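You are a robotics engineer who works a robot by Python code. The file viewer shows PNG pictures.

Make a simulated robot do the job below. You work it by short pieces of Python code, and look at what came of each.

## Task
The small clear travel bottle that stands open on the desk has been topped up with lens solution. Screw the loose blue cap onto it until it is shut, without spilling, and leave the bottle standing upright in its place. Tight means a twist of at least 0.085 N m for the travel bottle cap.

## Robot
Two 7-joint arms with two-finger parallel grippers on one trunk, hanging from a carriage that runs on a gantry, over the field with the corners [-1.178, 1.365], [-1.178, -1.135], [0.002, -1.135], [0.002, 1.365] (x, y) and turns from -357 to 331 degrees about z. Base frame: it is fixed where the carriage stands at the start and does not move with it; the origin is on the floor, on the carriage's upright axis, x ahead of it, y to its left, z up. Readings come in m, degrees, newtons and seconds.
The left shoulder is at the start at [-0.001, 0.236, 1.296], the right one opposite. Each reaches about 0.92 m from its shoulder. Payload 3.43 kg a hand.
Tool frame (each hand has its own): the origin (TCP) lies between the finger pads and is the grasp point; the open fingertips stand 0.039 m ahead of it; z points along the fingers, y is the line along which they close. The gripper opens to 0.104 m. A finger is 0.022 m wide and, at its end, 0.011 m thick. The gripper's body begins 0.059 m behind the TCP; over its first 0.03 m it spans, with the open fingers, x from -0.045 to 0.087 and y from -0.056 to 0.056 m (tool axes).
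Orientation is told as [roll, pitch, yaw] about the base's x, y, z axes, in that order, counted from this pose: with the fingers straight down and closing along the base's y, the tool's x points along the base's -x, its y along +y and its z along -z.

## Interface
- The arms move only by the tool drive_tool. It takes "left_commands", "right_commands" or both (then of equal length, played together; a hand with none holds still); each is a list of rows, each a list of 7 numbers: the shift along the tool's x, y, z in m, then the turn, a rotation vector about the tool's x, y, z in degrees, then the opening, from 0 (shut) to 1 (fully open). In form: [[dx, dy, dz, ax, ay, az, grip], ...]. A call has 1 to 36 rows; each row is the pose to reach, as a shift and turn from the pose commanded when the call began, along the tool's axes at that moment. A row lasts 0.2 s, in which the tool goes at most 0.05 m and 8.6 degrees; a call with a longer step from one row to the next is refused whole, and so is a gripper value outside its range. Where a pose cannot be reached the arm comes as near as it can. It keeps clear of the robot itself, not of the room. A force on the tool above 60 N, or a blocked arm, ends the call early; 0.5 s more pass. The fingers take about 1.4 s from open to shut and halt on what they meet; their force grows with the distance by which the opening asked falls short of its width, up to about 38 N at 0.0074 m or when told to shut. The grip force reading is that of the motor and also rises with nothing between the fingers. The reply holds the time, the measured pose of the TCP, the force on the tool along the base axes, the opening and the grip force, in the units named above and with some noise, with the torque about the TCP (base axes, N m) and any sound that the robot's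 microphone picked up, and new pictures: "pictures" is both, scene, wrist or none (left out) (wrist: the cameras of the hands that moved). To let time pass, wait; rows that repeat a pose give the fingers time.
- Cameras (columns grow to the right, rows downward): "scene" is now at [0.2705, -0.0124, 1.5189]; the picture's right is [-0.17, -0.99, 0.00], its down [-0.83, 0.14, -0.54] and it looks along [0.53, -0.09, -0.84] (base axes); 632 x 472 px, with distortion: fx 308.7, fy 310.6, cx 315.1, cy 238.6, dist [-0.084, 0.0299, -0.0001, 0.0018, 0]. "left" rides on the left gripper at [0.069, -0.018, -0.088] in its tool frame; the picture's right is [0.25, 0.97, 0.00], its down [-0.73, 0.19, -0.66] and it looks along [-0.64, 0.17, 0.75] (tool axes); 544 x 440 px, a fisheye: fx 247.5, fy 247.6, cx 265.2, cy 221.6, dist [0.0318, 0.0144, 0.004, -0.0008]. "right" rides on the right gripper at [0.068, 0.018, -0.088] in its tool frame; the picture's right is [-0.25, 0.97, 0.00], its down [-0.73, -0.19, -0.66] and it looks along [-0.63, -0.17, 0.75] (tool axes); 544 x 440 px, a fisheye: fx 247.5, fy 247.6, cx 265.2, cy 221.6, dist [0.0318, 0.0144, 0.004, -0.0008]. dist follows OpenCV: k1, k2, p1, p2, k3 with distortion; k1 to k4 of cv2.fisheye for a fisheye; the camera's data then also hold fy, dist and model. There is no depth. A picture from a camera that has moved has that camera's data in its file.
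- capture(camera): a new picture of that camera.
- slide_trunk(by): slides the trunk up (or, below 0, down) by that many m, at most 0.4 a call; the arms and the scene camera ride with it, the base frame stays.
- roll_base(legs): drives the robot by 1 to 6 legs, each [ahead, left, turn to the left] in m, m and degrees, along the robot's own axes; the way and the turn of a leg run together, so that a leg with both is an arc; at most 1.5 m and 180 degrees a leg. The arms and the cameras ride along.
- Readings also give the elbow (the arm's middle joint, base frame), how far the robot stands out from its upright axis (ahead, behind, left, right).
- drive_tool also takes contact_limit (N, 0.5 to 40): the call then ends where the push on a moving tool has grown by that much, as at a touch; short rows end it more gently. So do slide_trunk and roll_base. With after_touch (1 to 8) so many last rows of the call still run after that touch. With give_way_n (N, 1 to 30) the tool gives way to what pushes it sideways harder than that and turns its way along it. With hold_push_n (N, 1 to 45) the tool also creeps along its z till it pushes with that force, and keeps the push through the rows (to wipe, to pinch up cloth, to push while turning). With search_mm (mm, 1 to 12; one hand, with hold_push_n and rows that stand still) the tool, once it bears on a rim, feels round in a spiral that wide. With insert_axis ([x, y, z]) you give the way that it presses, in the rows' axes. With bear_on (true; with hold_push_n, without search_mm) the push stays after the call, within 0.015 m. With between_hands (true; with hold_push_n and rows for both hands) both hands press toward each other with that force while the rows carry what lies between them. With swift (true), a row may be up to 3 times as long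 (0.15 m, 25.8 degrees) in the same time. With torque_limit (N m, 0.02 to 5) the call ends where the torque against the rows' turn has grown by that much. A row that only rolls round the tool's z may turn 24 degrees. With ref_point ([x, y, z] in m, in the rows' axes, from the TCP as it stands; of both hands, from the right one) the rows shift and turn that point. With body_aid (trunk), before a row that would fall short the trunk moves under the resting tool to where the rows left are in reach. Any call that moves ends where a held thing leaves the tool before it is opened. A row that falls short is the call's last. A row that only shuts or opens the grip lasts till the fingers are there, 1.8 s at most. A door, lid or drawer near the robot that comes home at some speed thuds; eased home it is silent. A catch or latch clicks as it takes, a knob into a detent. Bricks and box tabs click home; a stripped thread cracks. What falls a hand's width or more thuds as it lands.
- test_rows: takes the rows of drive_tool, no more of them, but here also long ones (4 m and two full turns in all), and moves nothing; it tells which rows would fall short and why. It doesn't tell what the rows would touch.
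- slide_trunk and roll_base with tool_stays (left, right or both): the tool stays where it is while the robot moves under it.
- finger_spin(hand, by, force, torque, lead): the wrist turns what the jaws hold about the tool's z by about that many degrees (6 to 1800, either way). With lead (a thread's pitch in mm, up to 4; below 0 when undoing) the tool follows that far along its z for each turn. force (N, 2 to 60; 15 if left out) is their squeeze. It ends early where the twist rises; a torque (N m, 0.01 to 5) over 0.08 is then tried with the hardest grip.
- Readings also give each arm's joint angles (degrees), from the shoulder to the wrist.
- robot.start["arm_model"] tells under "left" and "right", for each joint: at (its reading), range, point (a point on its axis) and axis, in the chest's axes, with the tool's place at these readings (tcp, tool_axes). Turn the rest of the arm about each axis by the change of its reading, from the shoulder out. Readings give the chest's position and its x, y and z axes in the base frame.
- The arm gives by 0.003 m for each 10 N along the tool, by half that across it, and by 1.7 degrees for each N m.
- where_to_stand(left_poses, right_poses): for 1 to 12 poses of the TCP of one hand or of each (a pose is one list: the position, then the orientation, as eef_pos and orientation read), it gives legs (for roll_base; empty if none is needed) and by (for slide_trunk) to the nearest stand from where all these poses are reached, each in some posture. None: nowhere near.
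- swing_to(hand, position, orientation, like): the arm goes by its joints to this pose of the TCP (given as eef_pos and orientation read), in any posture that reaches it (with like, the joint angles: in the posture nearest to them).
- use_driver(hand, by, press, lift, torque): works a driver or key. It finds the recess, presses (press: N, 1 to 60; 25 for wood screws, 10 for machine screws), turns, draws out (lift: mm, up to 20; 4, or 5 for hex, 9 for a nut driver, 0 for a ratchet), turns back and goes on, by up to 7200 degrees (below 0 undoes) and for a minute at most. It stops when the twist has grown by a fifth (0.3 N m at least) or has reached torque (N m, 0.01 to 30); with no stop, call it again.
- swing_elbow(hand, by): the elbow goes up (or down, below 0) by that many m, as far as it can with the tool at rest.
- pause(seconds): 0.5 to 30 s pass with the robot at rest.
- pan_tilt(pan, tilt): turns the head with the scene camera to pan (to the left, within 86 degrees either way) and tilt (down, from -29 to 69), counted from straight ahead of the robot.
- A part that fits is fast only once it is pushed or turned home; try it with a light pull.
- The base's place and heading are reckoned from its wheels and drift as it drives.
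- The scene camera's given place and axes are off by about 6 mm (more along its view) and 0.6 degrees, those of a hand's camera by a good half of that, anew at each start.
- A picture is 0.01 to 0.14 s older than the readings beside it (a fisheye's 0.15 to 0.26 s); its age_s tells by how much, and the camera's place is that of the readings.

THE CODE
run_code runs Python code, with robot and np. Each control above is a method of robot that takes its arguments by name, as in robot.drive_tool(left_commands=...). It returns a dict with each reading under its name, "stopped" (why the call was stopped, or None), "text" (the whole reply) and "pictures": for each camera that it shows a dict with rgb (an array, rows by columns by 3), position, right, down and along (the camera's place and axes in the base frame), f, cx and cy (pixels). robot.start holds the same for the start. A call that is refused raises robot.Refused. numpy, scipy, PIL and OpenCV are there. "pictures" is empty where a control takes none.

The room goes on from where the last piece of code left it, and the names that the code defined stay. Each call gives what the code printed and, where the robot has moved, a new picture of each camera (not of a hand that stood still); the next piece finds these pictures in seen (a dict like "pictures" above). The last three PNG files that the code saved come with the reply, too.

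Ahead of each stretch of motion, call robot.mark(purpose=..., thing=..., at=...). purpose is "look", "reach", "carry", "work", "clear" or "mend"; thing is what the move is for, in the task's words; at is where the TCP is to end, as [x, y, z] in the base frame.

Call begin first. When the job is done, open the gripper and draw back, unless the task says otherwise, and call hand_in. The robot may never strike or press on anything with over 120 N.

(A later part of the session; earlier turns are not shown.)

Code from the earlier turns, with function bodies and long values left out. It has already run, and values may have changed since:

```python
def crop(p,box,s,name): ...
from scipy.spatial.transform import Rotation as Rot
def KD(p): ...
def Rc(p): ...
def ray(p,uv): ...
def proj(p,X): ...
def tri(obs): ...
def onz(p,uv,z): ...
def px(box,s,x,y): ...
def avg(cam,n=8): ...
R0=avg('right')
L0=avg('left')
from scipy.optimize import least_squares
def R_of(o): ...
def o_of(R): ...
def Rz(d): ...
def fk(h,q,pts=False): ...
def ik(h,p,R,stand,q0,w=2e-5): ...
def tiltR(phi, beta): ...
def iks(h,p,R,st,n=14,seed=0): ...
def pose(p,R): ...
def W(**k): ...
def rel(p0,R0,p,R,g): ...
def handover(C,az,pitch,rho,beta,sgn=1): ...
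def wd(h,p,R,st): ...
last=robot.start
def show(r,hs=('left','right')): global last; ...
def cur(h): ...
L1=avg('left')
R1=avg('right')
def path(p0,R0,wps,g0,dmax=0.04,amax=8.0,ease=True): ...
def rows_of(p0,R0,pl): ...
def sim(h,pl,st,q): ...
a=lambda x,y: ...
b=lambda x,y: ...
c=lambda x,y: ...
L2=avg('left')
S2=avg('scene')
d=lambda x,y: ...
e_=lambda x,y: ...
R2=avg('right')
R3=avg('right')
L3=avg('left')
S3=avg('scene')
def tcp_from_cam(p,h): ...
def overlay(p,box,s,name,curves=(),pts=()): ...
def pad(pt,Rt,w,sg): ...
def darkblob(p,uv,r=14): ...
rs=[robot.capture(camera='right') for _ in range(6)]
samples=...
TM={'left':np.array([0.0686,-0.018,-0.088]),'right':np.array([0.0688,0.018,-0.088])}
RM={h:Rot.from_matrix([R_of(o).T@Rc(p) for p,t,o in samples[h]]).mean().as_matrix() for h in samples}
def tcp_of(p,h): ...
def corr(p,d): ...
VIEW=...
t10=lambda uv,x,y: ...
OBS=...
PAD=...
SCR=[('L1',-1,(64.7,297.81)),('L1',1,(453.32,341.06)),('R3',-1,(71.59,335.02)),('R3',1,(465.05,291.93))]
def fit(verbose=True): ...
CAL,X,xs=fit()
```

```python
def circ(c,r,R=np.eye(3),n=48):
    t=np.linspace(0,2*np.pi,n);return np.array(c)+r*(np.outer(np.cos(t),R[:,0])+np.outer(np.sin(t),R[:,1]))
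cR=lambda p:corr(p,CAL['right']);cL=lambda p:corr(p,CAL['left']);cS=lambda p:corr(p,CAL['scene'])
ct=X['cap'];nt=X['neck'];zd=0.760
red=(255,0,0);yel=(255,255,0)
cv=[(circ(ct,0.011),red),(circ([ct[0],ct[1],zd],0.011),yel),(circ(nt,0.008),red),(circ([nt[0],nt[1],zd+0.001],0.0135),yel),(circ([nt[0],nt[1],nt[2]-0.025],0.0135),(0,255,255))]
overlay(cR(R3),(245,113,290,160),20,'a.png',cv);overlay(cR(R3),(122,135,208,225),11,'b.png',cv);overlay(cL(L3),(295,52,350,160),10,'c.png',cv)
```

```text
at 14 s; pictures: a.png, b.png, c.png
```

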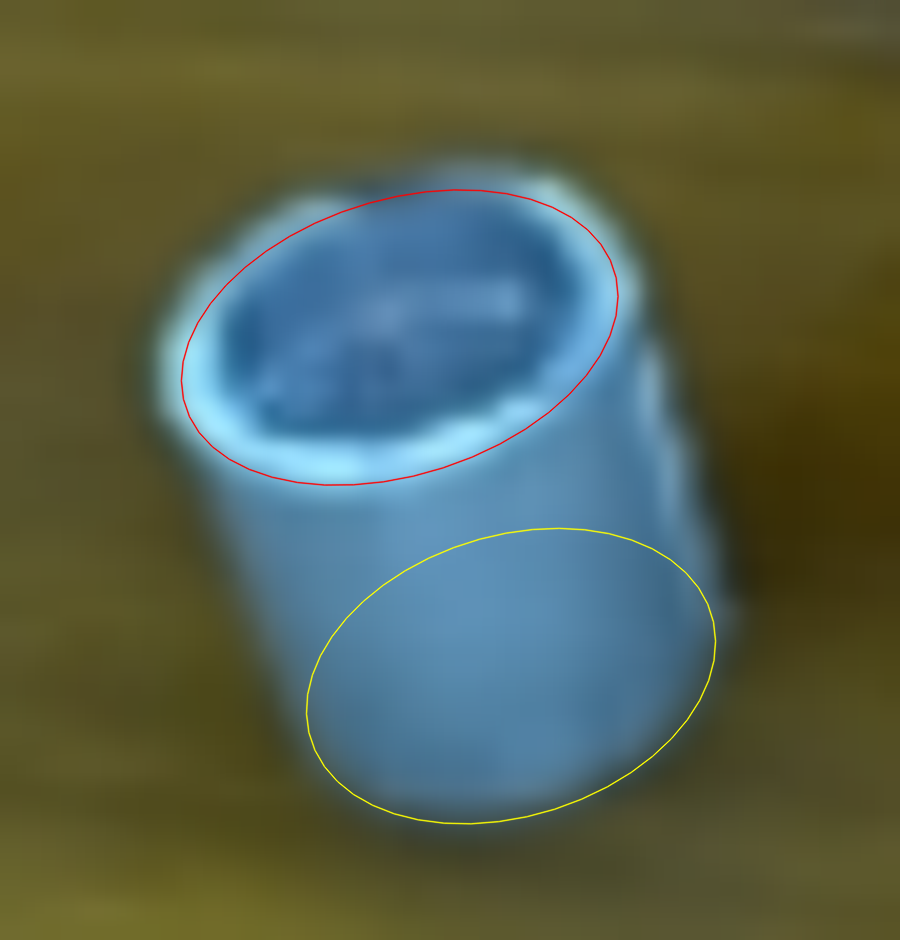

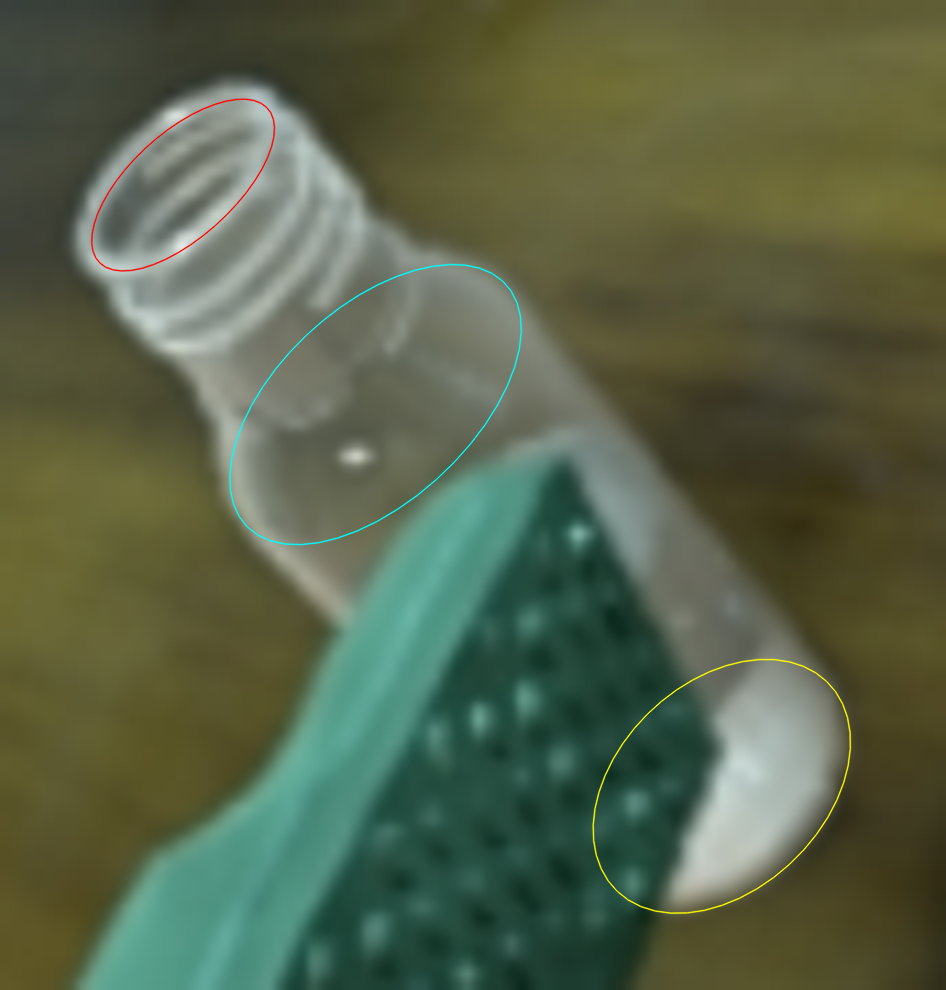

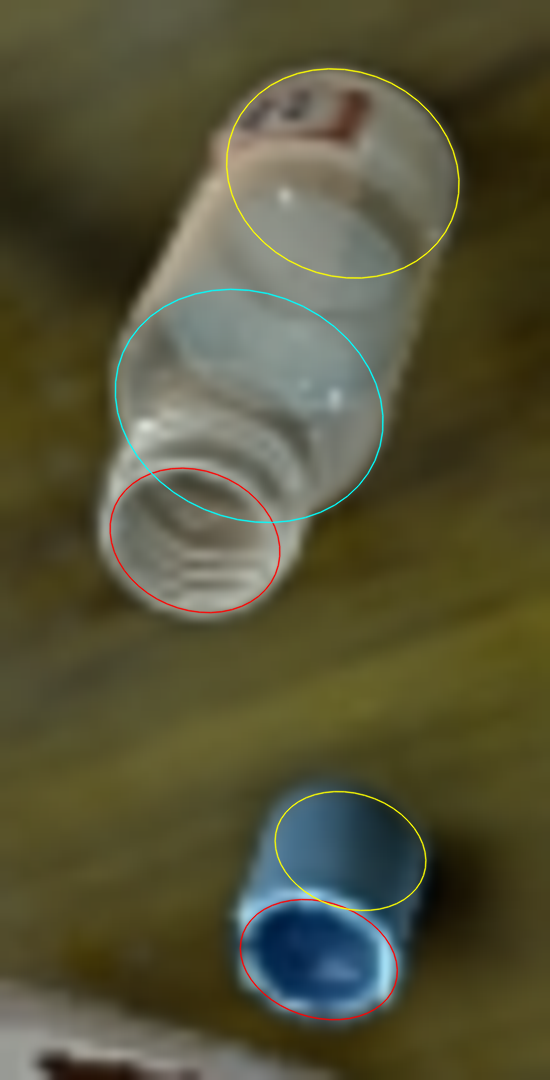

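```python
def tipz(w): return 0.039-0.189*(0.104-w)
capc=np.array([ct[0],ct[1],zd]);botc=np.array([nt[0],nt[1],zd])
big=[onz(cR(R3),uv,zd) for uv in [(298,113),(330,152),(341,158),(352,155),(388,135)]]
print(big,onz(cS(S3),px((140,158),10,785,108),zd),onz(cS(S3),px((140,158),10,480,25),zd))
beta=64;phi=24
Rp=tiltR(phi,beta);dvec=np.array([np.cos(np.radians(phi)),np.sin(np.radians(phi)),0]);lat=np.array([-dvec[1],dvec[0],0])
for n,q in [('small',botc)]+[('big',b_) for b_ in big]: print(n,'along',round((q-capc)@dvec,4),'lat',round((q-capc)@lat,4))
corner=capc+0.004*dvec+[0,0,0.010]
pp=corner-Rp@np.array([-0.011,0,tipz(0.023)]);print('pick TCP',pp)
p0,R0_=tcp_of(R3,'right')
pl=path(p0,R0_,[(pp-0.045*Rp[:,2]+[0,0,0.004],Rp,0.40),(pp,Rp,0.40)],0.40,dmax=0.016)
pl=[(p,R,0.40) for p,R,g in pl]
st=(np.array(last['chest position']),-16.2)
sim('right',pl,st,last['right_joint angles'])
print(len(pl),robot.test_rows(right_commands=rows_of(p0,R0_,pl))['text'])
```

```text
[array([ 0.8485, -0.2316,  0.76  ]), array([ 0.7936, -0.2822,  0.76  ]), array([ 0.7882, -0.2943,  0.76  ]), array([ 0.7944, -0.3038,  0.76  ]), array([ 0.8315, -0.335 ,  0.76  ])] [ 0.7877 -0.2916  0.76  ] [ 0.8452 -0.2362  0.76  ]
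small along -0.0594 lat 0.0867
big along 0.0481 lat -0.0351
big along -0.0227 lat -0.059
big along -0.0325 lat -0.0678
big along -0.0307 lat -0.079
big along -0.0095 lat -0.1226
pick TCP [ 0.77892286 -0.22419733  0.79027219]
    0 [ 0.679 -0.279  0.843] [-20.  10.  68.  26.  48. -48. 155.] 0.0
    3 [ 0.715 -0.256  0.828] [-23.  23.  58.  18.  41. -44. 159.] 0.0
    6 [ 0.75  -0.237  0.81 ] [-25.  40.  43.  11.  36. -39. 160.] 0.0
    9 [ 0.779 -0.224  0.79 ] [-25.  58.  19.  10.  39. -32. 154.] 0.0
10 every row is in reach
at 14 s; pictures: scene
```

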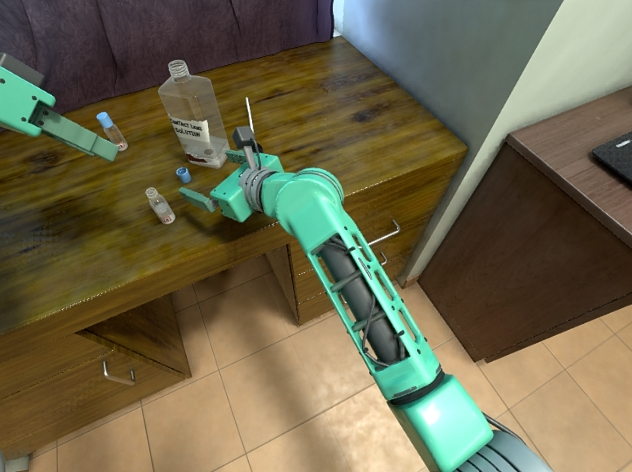

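```python
pl=[(p,R,0.40) for p,R,g in path(p0,R0_,[(pp-0.045*Rp[:,2]+[0,0,0.004],Rp,0.40),(pp,Rp,0.40)],0.40,dmax=0.012)]
robot.mark(purpose='reach',thing='blue cap',at=[float(x) for x in pp])
r=robot.drive_tool(right_commands=rows_of(p0,R0_,pl));show(r,['right'])
R4=avg('right');L4=avg('left')
pt,Rt=tcp_of(R4,'right');print(pt,o_of(Rt),pt-pp)
def pad(pt,Rt,w,sg):
    z=tipz(w);return np.array([pt+Rt@[x,sg*(w+0.002)/2,zz] for x,zz in [(.0106,z-0.07),(.0106,z-0.035),(.0106,z),(-.0106,z),(-.0106,z-0.035),(-.0106,z-0.07),(.0106,z-0.07)]])
w=r['right_gripper_width']
cv=[(circ(ct,0.0118),red),(circ(capc,0.0118),yel)]+[(pad(pt,Rt,w,s),red) for s in (1,-1)]
overlay(cR(R4),(180,140,360,320),5,'a.png',cv);overlay(cL(L4),(250,90,370,190),8,'b.png',cv)
```

```text
t 17.5 stopped: None
  right [0.7776, -0.2256, 0.7901] [0.0, 63.8, -155.7] F [-0.4, 0.3, -0.1] M [-0.01, 0.0, 0.05] w 0.0412 gf 0.1 q [-25.2, 59.0, 18.9, 9.1, 39.2, -31.9, 153.1]
  * right joints allow a turn about the tool's z of [20.0, -330.0]
[ 0.77881731 -0.22427593  0.79087014] [ 1.24863161e-01  6.37661027e+01 -1.55682828e+02] [-1.05552312e-04 -7.86000103e-05  5.97951272e-04]
at 18 s; pictures: scene, right, a.png, b.png
```

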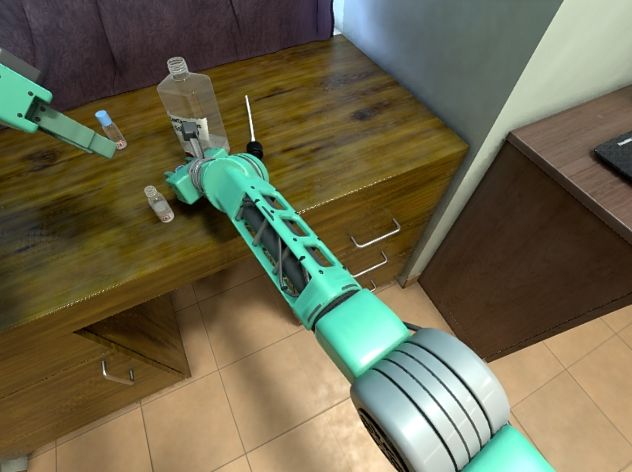

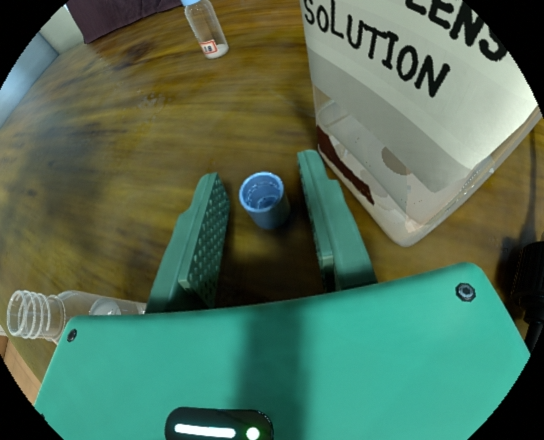

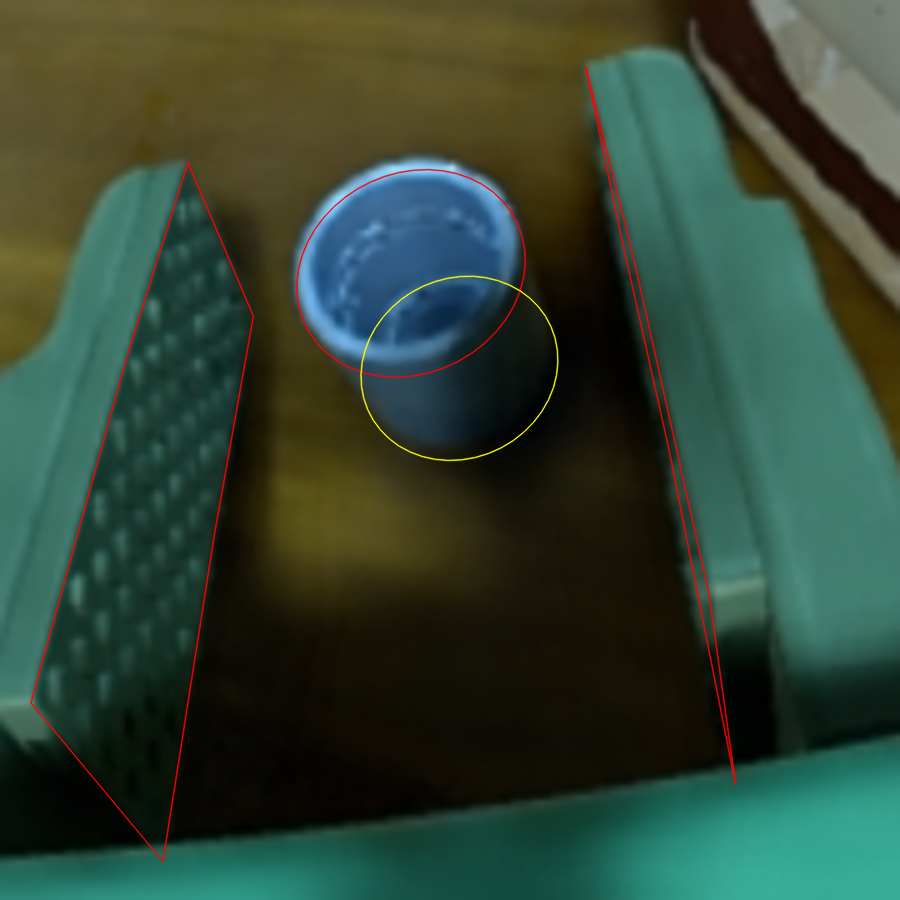

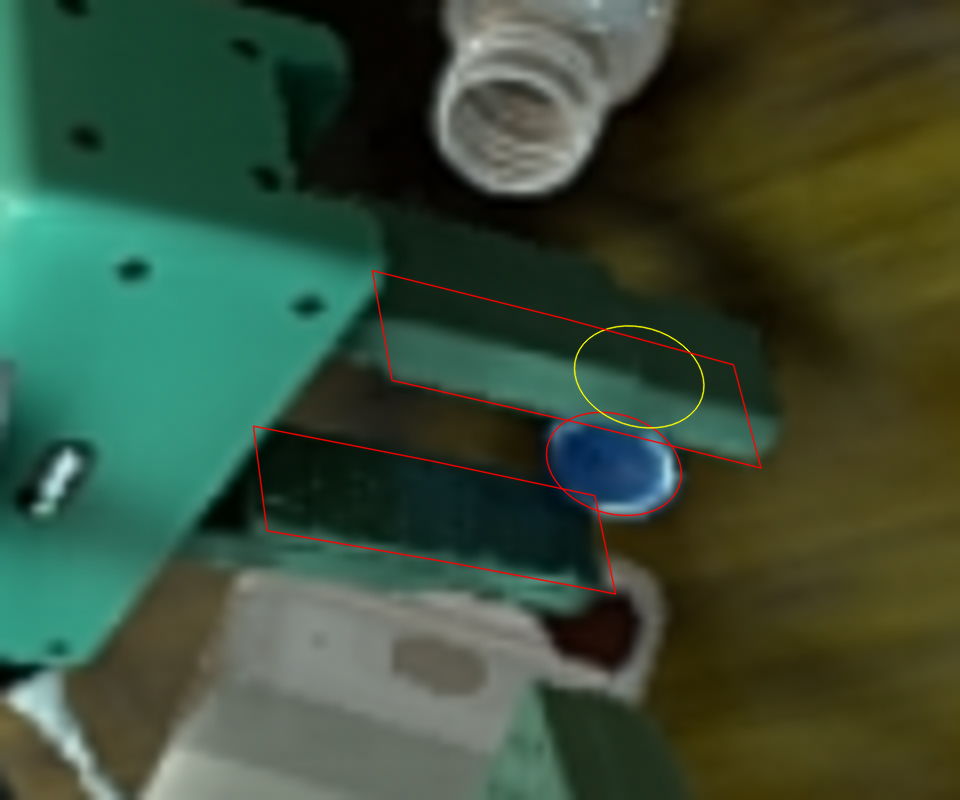

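```python
cmdR=(pp.copy(),Rp.copy());gR=0.185
r=robot.drive_tool(right_commands=[[0,0,0,0,0,0,gR]]);show(r,['right'])
R5=avg('right');L5=avg('left')
pt,Rt=tcp_of(R5,'right');w=r['right_gripper_width']
cv=[(circ(ct,0.0118),red),(circ(capc,0.0118),yel)]+[(pad(pt,Rt,w,s),red) for s in (1,-1)]
overlay(cR(R5),(210,150,320,260),8,'a.png',cv)
```

```text
t 18.9 stopped: None
  right [0.7776, -0.2256, 0.7901] [0.0, 63.8, -155.7] F [-0.2, 0.0, 0.0] M [-0.03, -0.02, -0.04] w 0.0229 gf 14.6 q [-25.2, 59.1, 18.8, 9.1, 39.2, -31.9, 153.1]
  * left_mean force [0.01, -0.03, 0.02]
  * right_mean force [-0.09, -0.08, 0.06]
  * right joints allow a turn about the tool's z of [20.0, -330.0]
at 19 s; pictures: scene, right, a.png
```

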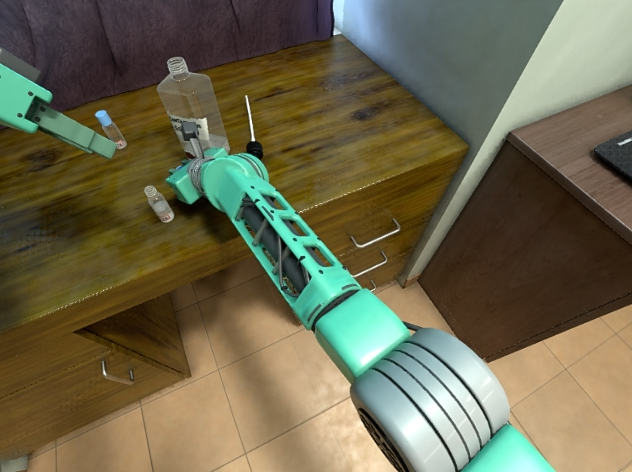

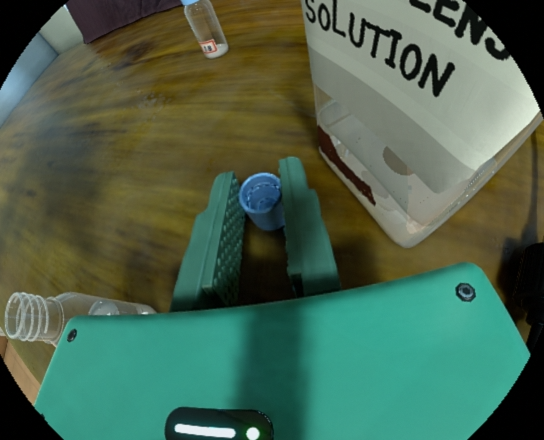

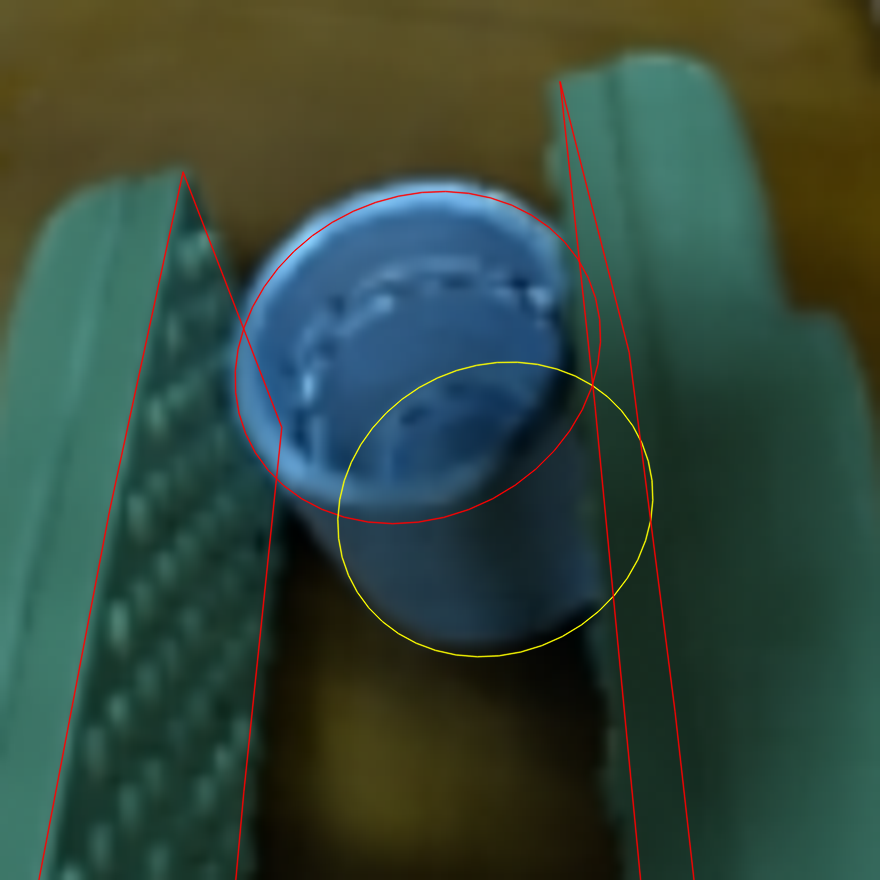

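```python
cT=Rt.T@(capc+0.001*dvec-pt);cT[1]=0;aT=Rt.T@np.array([0,0,-1.]);aT[1]=0;aT/=np.linalg.norm(aT);print(cT,aT)
def rows_of(p0,R0,pl):
    out=[];prev=np.zeros(3)
    for p,R,g in pl:
        r_=rel(p0,R0,p,R,g);v=np.array(r_[3:6]);n=np.linalg.norm(v)
        if n>1e-6:
            alt=v*(1-360/n)
            if np.linalg.norm(alt-prev)<np.linalg.norm(v-prev): v=alt
        prev=v;out.append(r_[:3]+[float(x) for x in v]+[r_[6]])
    return out
C=np.array([0.69,-0.24,0.92])
Rg=tiltR(45,100)@Rz(-205);pg=C-Rg@cT;a_=Rg@aT
z=-a_;x=Rg[:,1]*(-1 if Rg[0,1]>0 else 1);Rl=np.array([x,np.cross(z,x),z]).T
GRIP=0.0155
ptake=C+a_*(tipz(0.023)-GRIP);print('giver',pg,o_of(Rg),'taker',ptake,o_of(Rl))
wps=[(pp-0.012*Rp[:,2]+[0,0,0.012],Rp,gR),(pp-0.07*Rp[:,2]+[0,0,0.03],tiltR(26,68),gR),(np.array([0.692,-0.26,0.885]),tiltR(32,80)@Rz(-50),gR),((pg+[0.692,-0.26,0.895])/2,tiltR(39,92)@Rz(-130),gR),(pg,Rg,gR)]
plR=path(pp,Rp,wps,gR,dmax=0.025,amax=8.3);print(len(plR))
sim('right',plR,st,last['right_joint angles'])
pL,RL=tcp_of(L5,'left');gL=0.40
ppre=ptake+0.05*a_
plL=path(pL,RL,[(ppre,Rl,gL)],0.445,dmax=0.012);plL=[(pL,RL,0.445)]*(len(plR)-len(plL))+plL
sim('left',plL[-9:],st,last['left_joint angles'])
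print(robot.test_rows(right_commands=rows_of(pp,Rp,plR),left_commands=rows_of(pL,RL,plL))['text'])
```

```text
[-0.0216861   0.          0.02584056] [-0.89701554  0.          0.44199901]
giver [ 0.68089945 -0.26206173  0.89615715] [-112.64712625  -63.19404288  155.4248134 ] taker [ 0.68950779 -0.23610084  0.92718657] [-15.22183454 -24.59476659 -49.62933827]
30
    0 [ 0.773 -0.227  0.801] [-25.  53.  27.   9.  38. -34. 156.] 0.0
    3 [ 0.722 -0.25   0.85 ] [-23.  26.  55.  20.  41. -45. 160.] 0.0
    6 [ 0.703 -0.257  0.872] [-22.  18.  56.  32.  47. -45. 133.] 0.0
    9 [ 0.693 -0.26   0.884] [-20.  16.  51.  40.  57. -46. 102.] 0.0
    12 [ 0.69  -0.26   0.889] [-20.  17.  45.  47.  63. -44.  73.] 0.0
    15 [ 0.688 -0.261  0.893] [-19.  19.  37.  52.  70. -43.  42.] 0.0
    18 [ 0.687 -0.261  0.895] [-18.  22.  30.  56.  79. -45.  12.] 0.0
    21 [ 0.686 -0.261  0.896] [-17.  25.  24.  59.  86. -46. -18.] 0.0
    24 [ 0.684 -0.262  0.896] [-17.  27.  18.  61.  93. -47. -48.] 0.0
    27 [ 0.682 -0.262  0.896] [-16.  30.  14.  62. 100. -50. -77.] 0.0
    29 [ 0.681 -0.262  0.896] [-16.  32.  11.  62. 103. -52. -90.] 0.0
    0 [ 0.676 -0.134  0.984] [  9.  48.  57.  18. 151. 147.  89.] 0.0
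    3 [ 0.68  -0.162  0.979] [  6.  50.  53.  20. 153. 144.  94.] 0.0
    6 [ 0.684 -0.195  0.974] [  3.  53.  48.  20. 155. 139.  99.] 0.0
    8 [ 0.687 -0.212  0.971] [  2.  55.  46.  20. 156. 137. 101.] 0.0
every row is in reach
at 19 s; pictures: scene
```

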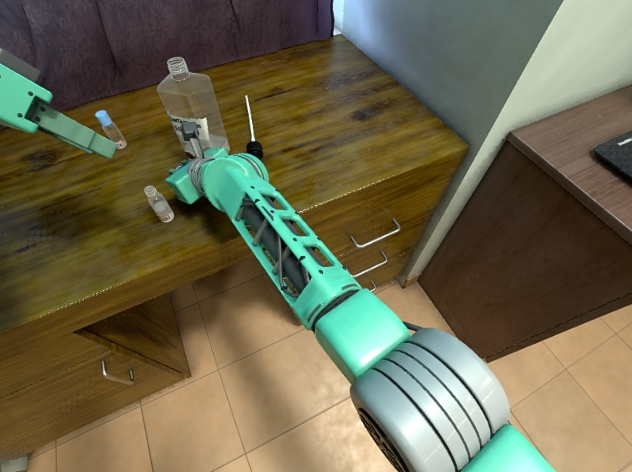

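```python
robot.mark(purpose='carry',thing='blue cap',at=[float(x) for x in pg])
r=robot.drive_tool(right_commands=rows_of(pp,Rp,plR),left_commands=rows_of(pL,RL,plL));show(r)
R6=avg('right');L6=avg('left')
pr_,Rr_=tcp_of(R6,'right');pl_,Rl_=tcp_of(L6,'left');print(pr_-pg,pl_-ppre)
def capcurves(pt,Rt,cT,aT,col=red):
    a=Rt@aT;c=pt+Rt@cT;u=np.cross(a,Rt[:,1]);u/=np.linalg.norm(u);B=np.array([u,np.cross(a,u),a]).T
    return [(circ(c,0.0118,B),col),(circ(c-0.024*a,0.0118,B),yel)]
cv=capcurves(pr_,Rr_,cT,aT)+[(pad(pr_,Rr_,r['right_gripper_width'],s),(255,0,255)) for s in (1,-1)]+[(pad(pl_,Rl_,r['left_gripper_width'],s),(0,255,255)) for s in (1,-1)]
overlay(cR(R6),(190,140,350,300),6,'a.png',cv);overlay(cL(L6),(190,70,350,230),6,'b.png',cv)
```

```text
t 25.3 stopped: None
  left [0.6853, -0.2126, 0.9709] [-15.3, -24.6, -49.7] F [-0.1, 0.5, 0.1] M [0.04, -0.01, -0.01] w 0.0425 gf 0.0 q [2.1, 55.5, 44.7, 21.2, 155.6, 137.9, 100.7]
  right [0.6807, -0.2611, 0.8952] [-111.8, -63.3, 154.9] F [-0.7, -0.6, 0.7] M [-0.02, 0.05, -0.01] w 0.0229 gf 14.6 q [-16.0, 31.6, 13.7, 60.0, 102.1, -52.1, -89.3]
  * left joints allow a turn about the tool's z of [270.0, -70.0]
  * right joints allow a turn about the tool's z of [270.0, -80.0]
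[-0.00091438  0.00140882 -0.00043375] [-5.86614351e-05  2.77606584e-03  8.54452495e-05]
at 25 s; pictures: scene, right, left, a.png, b.png
```

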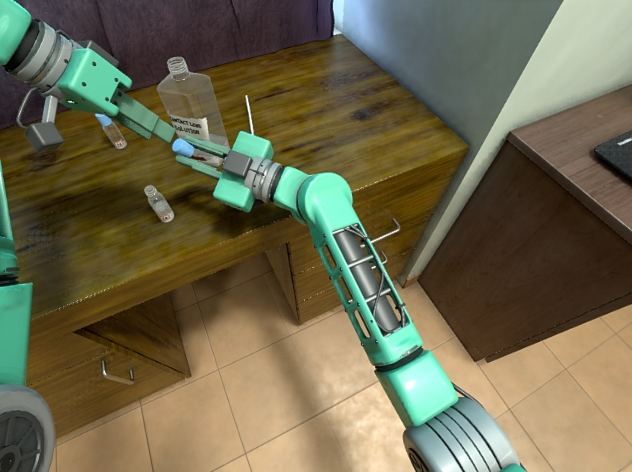

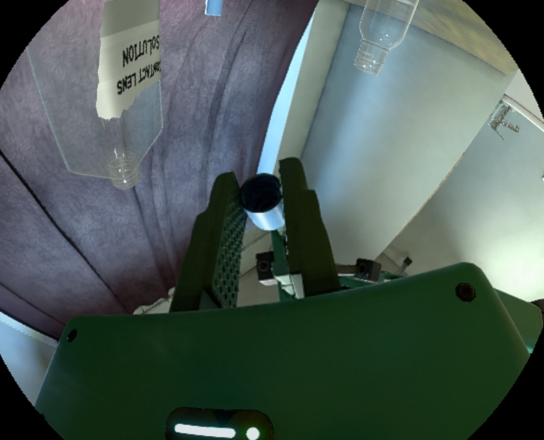

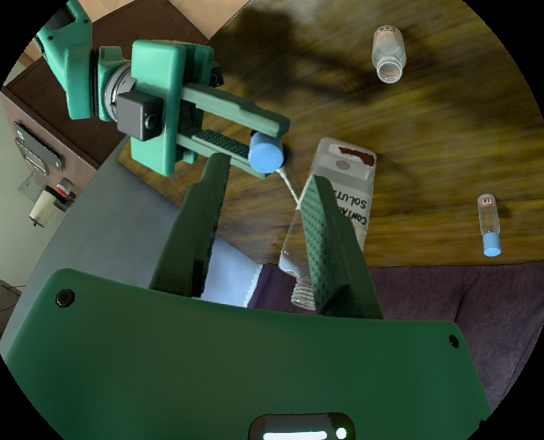

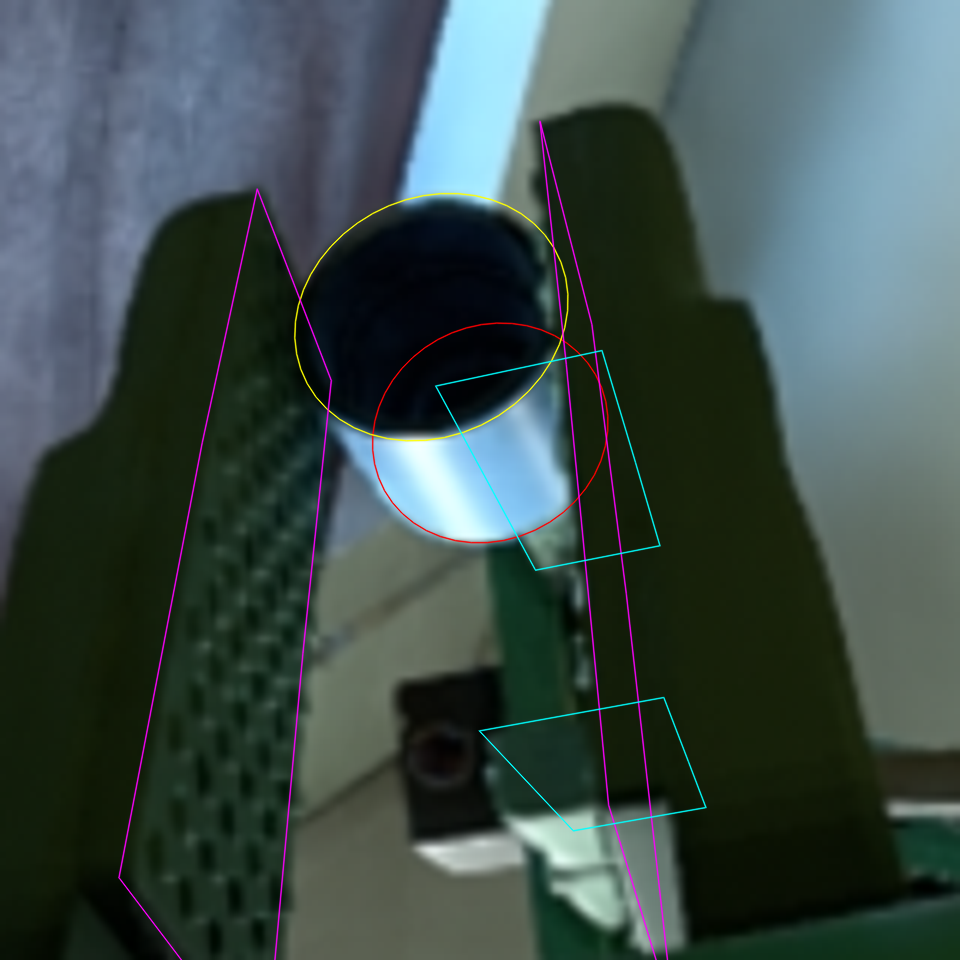

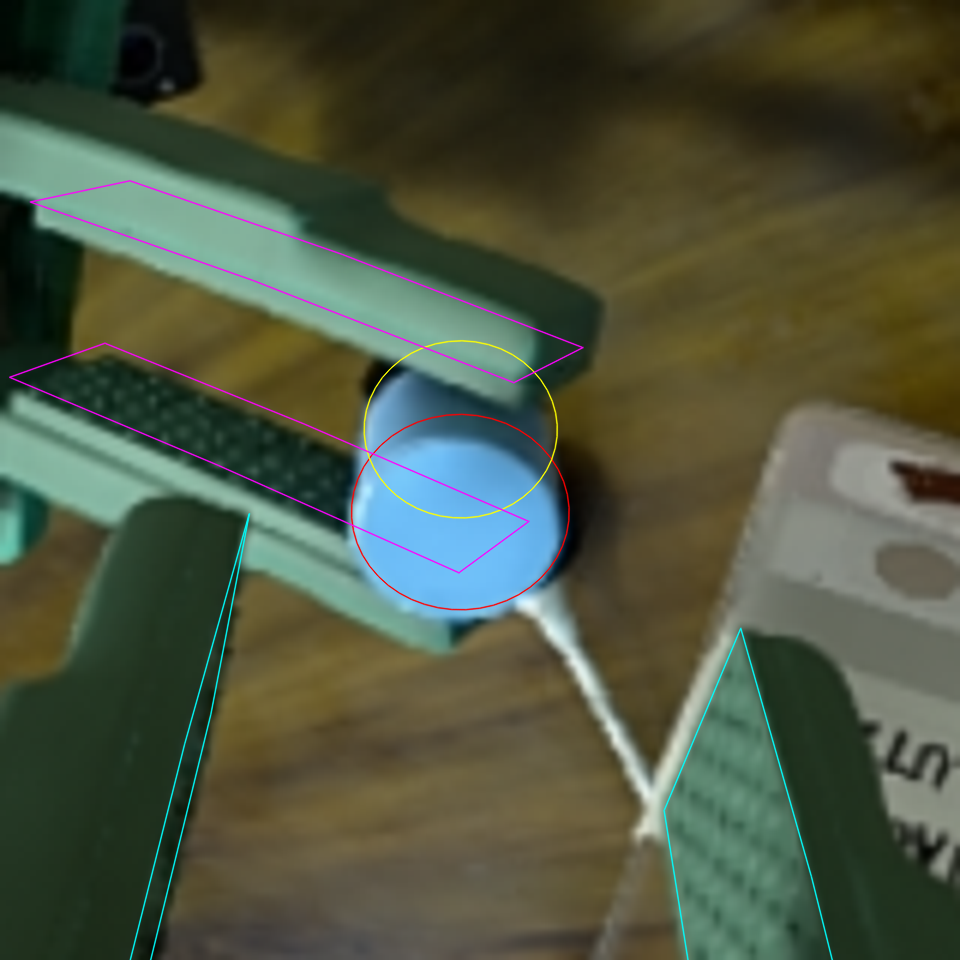

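```python
for h,p in (('left',L6),('right',R6)):
    print(h,p['position'],seen[h]['position'],robot.capture(camera=h)['pictures'][h]['position'],tcp_of(seen[h],h)[0])
print(ppre,pg)
crop(L6,(175,95,300,190),8,'a.png')
im=dict(R6);im['rgb']=(255*(R6['rgb']/255.)**0.55).astype(np.uint8);crop(im,(245,215,395,310),7,'b.png')
S6=avg('scene');crop(S6,(110,90,260,200),7,'c.png')
```

```text
left [ 0.6262 -0.1299  1.0241] [ 0.6262 -0.1299  1.0241] [ 0.6262 -0.1299  1.0241] [ 0.68644455 -0.20952327  0.97114069]
right [ 0.6362 -0.3229  0.812 ] [ 0.6362 -0.3229  0.812 ] [ 0.6362 -0.3229  0.812 ] [ 0.67998507 -0.26065291  0.8957234 ]
[ 0.68650321 -0.21229934  0.97105525] [ 0.68089945 -0.26206173  0.89615715]
at 25 s; pictures: a.png, b.png, c.png
```

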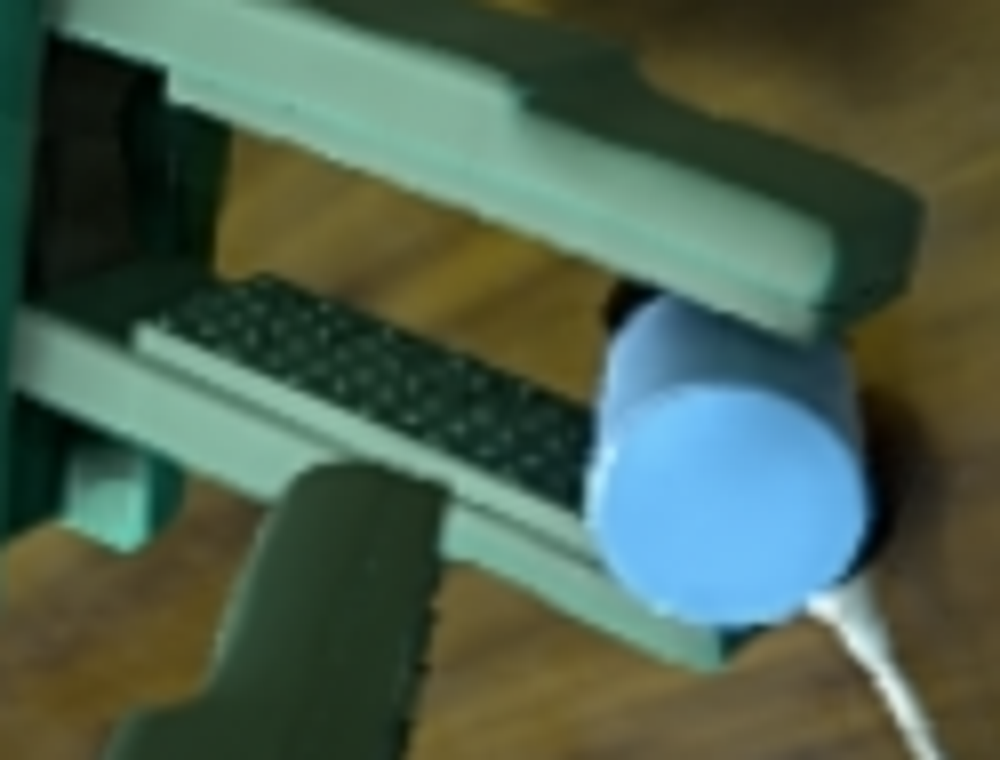

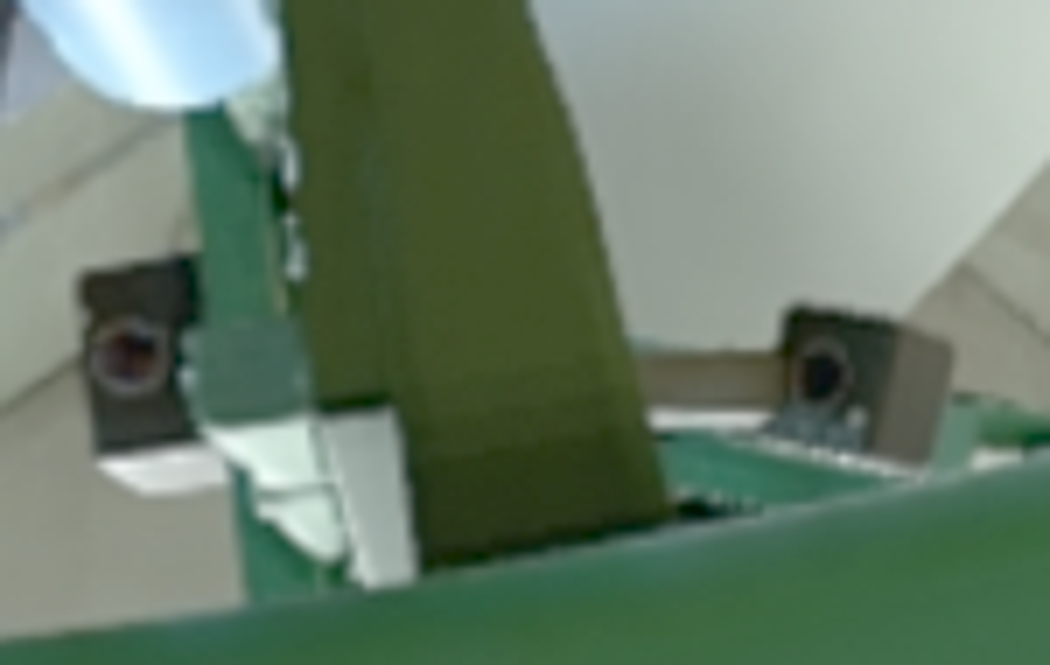

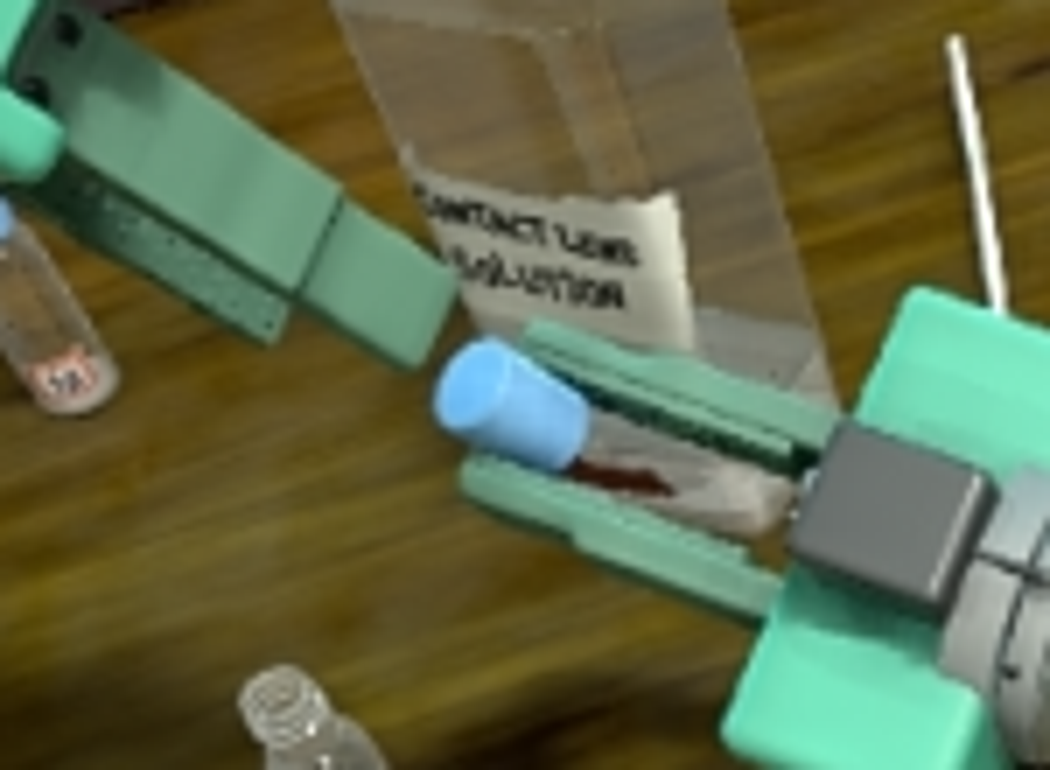

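```python
def cam_at(p,h,pt,Rt):
    q=dict(p);q['position']=pt+Rt@TM[h];q['right'],q['down'],q['along']=(Rt@RM[h]).T;return corr(q,CAL[h])
def padpt(w,sg,xs,tip): return np.array([xs*0.0106,sg*(w+0.002)/2,tipz(w)-(0 if tip else 0.0698)])
sgU=1 if (Rg[:,1]@Rl[:,0])>0 else -1   # the giver's finger nearer to the left camera
a8=lambda x,y:px((175,95),8,x,y);b7=lambda x,y:px((245,215),7,x,y)
def res(x,sp=False):
    pl2=ppre+Rl@x[:3];Rl2=Rl@Rot.from_rotvec(x[3:6]).as_matrix();cl=cam_at(L6,'left',pl2,Rl2);cr=cam_at(R6,'right',pg,Rg)
    c=pg+Rg@(cT+[x[6],0,x[7]]);o=[]
    for (sg,xs_,tip),uv in [((sgU,-1,1),a8(812,347)),((sgU,-1,0),a8(168,103)),((-sgU,-1,0),a8(138,322)),((-sgU,1,0),a8(265,275))]:
        o.append((proj(cl,pg+Rg@padpt(0.0229,sg,xs_,tip))[0]-uv)/0.7)
    o.append((proj(cl,c)[0]-a8(729,503))/0.5)
    o.append((proj(cr,c-0.024*a_)[0]-px((190,140),6,430,316))/0.7)
    o.append((proj(cr,cl['position']+x[8]*cl['along'])[0]-b7(822,372))/1.0)
    o.append((proj(cl,cr['position']+x[8]*cr['along'])[0]-px((190,70),6,140,55))/1.0)
    sn=1 if Rl[:,1]@Rg[:,2]<0 else -1
    o.append((proj(cr,pl2+Rl2@padpt(0.0425,sn,-1,1))[0]-b7(186,328))/1.0)
    if sp:return o,Rl2.T@(c-pl2),Rl2.T@a_
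    return np.r_[np.concatenate(o),x[:3]/0.002,x[3:6]/0.007,x[6:8]/0.001,x[8]/0.005]
s=least_squares(res,np.zeros(9),x_scale=0.001);o,cinL,ainL=res(s.x,True)
print(s.x.round(4),np.round(o,1).tolist());print('cap end in left tool',cinL.round(4),ainL.round(3),'nominal',(Rl.T@(C-ppre)).round(4))
```

```text
[ 0.0017  0.0001  0.0002 -0.0008  0.0037  0.0019  0.0004 -0.0013 -0.0015] [[-0.1, -1.6], [-0.2, -2.0], [0.2, 0.6], [0.2, 0.7], [-0.2, 1.3], [-0.8, -0.1], [-0.1, 0.1], [0.2, 0.0], [0.5, 0.3]]
cap end in left tool [-0.0019 -0.0011  0.0589] [ 0.004  0.001 -1.   ] nominal [ 0.     -0.      0.0582]
at 25 s; pictures: none, as the robot has not moved
```

```python
ptake=ppre+Rl@np.array([-0.0016,-0.001,0.0589-(tipz(0.023)-GRIP)])
mid=ppre+Rl@np.array([-0.0016,-0.001,0.022])
pl=path(ppre,Rl,[(mid,Rl,gL),(ptake,Rl,gL)],gL,dmax=0.011)
rows=rows_of(ppre,Rl,pl);print(robot.test_rows(left_commands=rows)['text'])
robot.mark(purpose='reach',thing='blue cap',at=[float(x) for x in ptake])
r=robot.drive_tool(left_commands=rows,contact_limit=4);show(r)
R7=avg('right');L7=avg('left');S7=avg('scene')
cl=cam_at(L7,'left',ptake,Rl)
cv=[(circ(ptake+Rl@[0,0,tipz(0.023)-GRIP],0.0115,Rl),red),(circ(ptake+Rl@[0,0,tipz(0.023)-GRIP+0.024],0.0115,Rl),yel)]+[(pad(ptake,Rl,r['left_gripper_width'],s),(0,255,255)) for s in (1,-1)]
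overlay(cl,(200,130,340,260),7,'a.png',cv)
im=dict(R7);im['rgb']=(255*(R7['rgb']/255.)**0.55).astype(np.uint8);crop(im,(200,140,340,300),6,'b.png');crop(S7,(130,110,240,190),9,'c.png')
```

```text
every row is in reach
t 27.8 stopped: None
  left [0.6898, -0.2387, 0.9264] [-15.3, -24.6, -49.7] F [0.0, -0.5, -0.6] M [-0.03, -0.01, 0.0] w 0.0425 gf 0.1 q [-0.1, 52.1, 41.8, 23.4, 159.8, 130.2, 105.9]
  right [0.6813, -0.2624, 0.8964] [-111.8, -63.3, 155.0] F [0.2, -0.1, -0.2] M [0.02, 0.01, -0.01] w 0.0229 gf 14.5 q [-15.9, 31.6, 13.4, 59.8, 102.6, -52.2, -89.8]
  * left joints allow a turn about the tool's z of [280.0, -70.0]
at 28 s; pictures: scene, left, a.png, b.png, c.png
```

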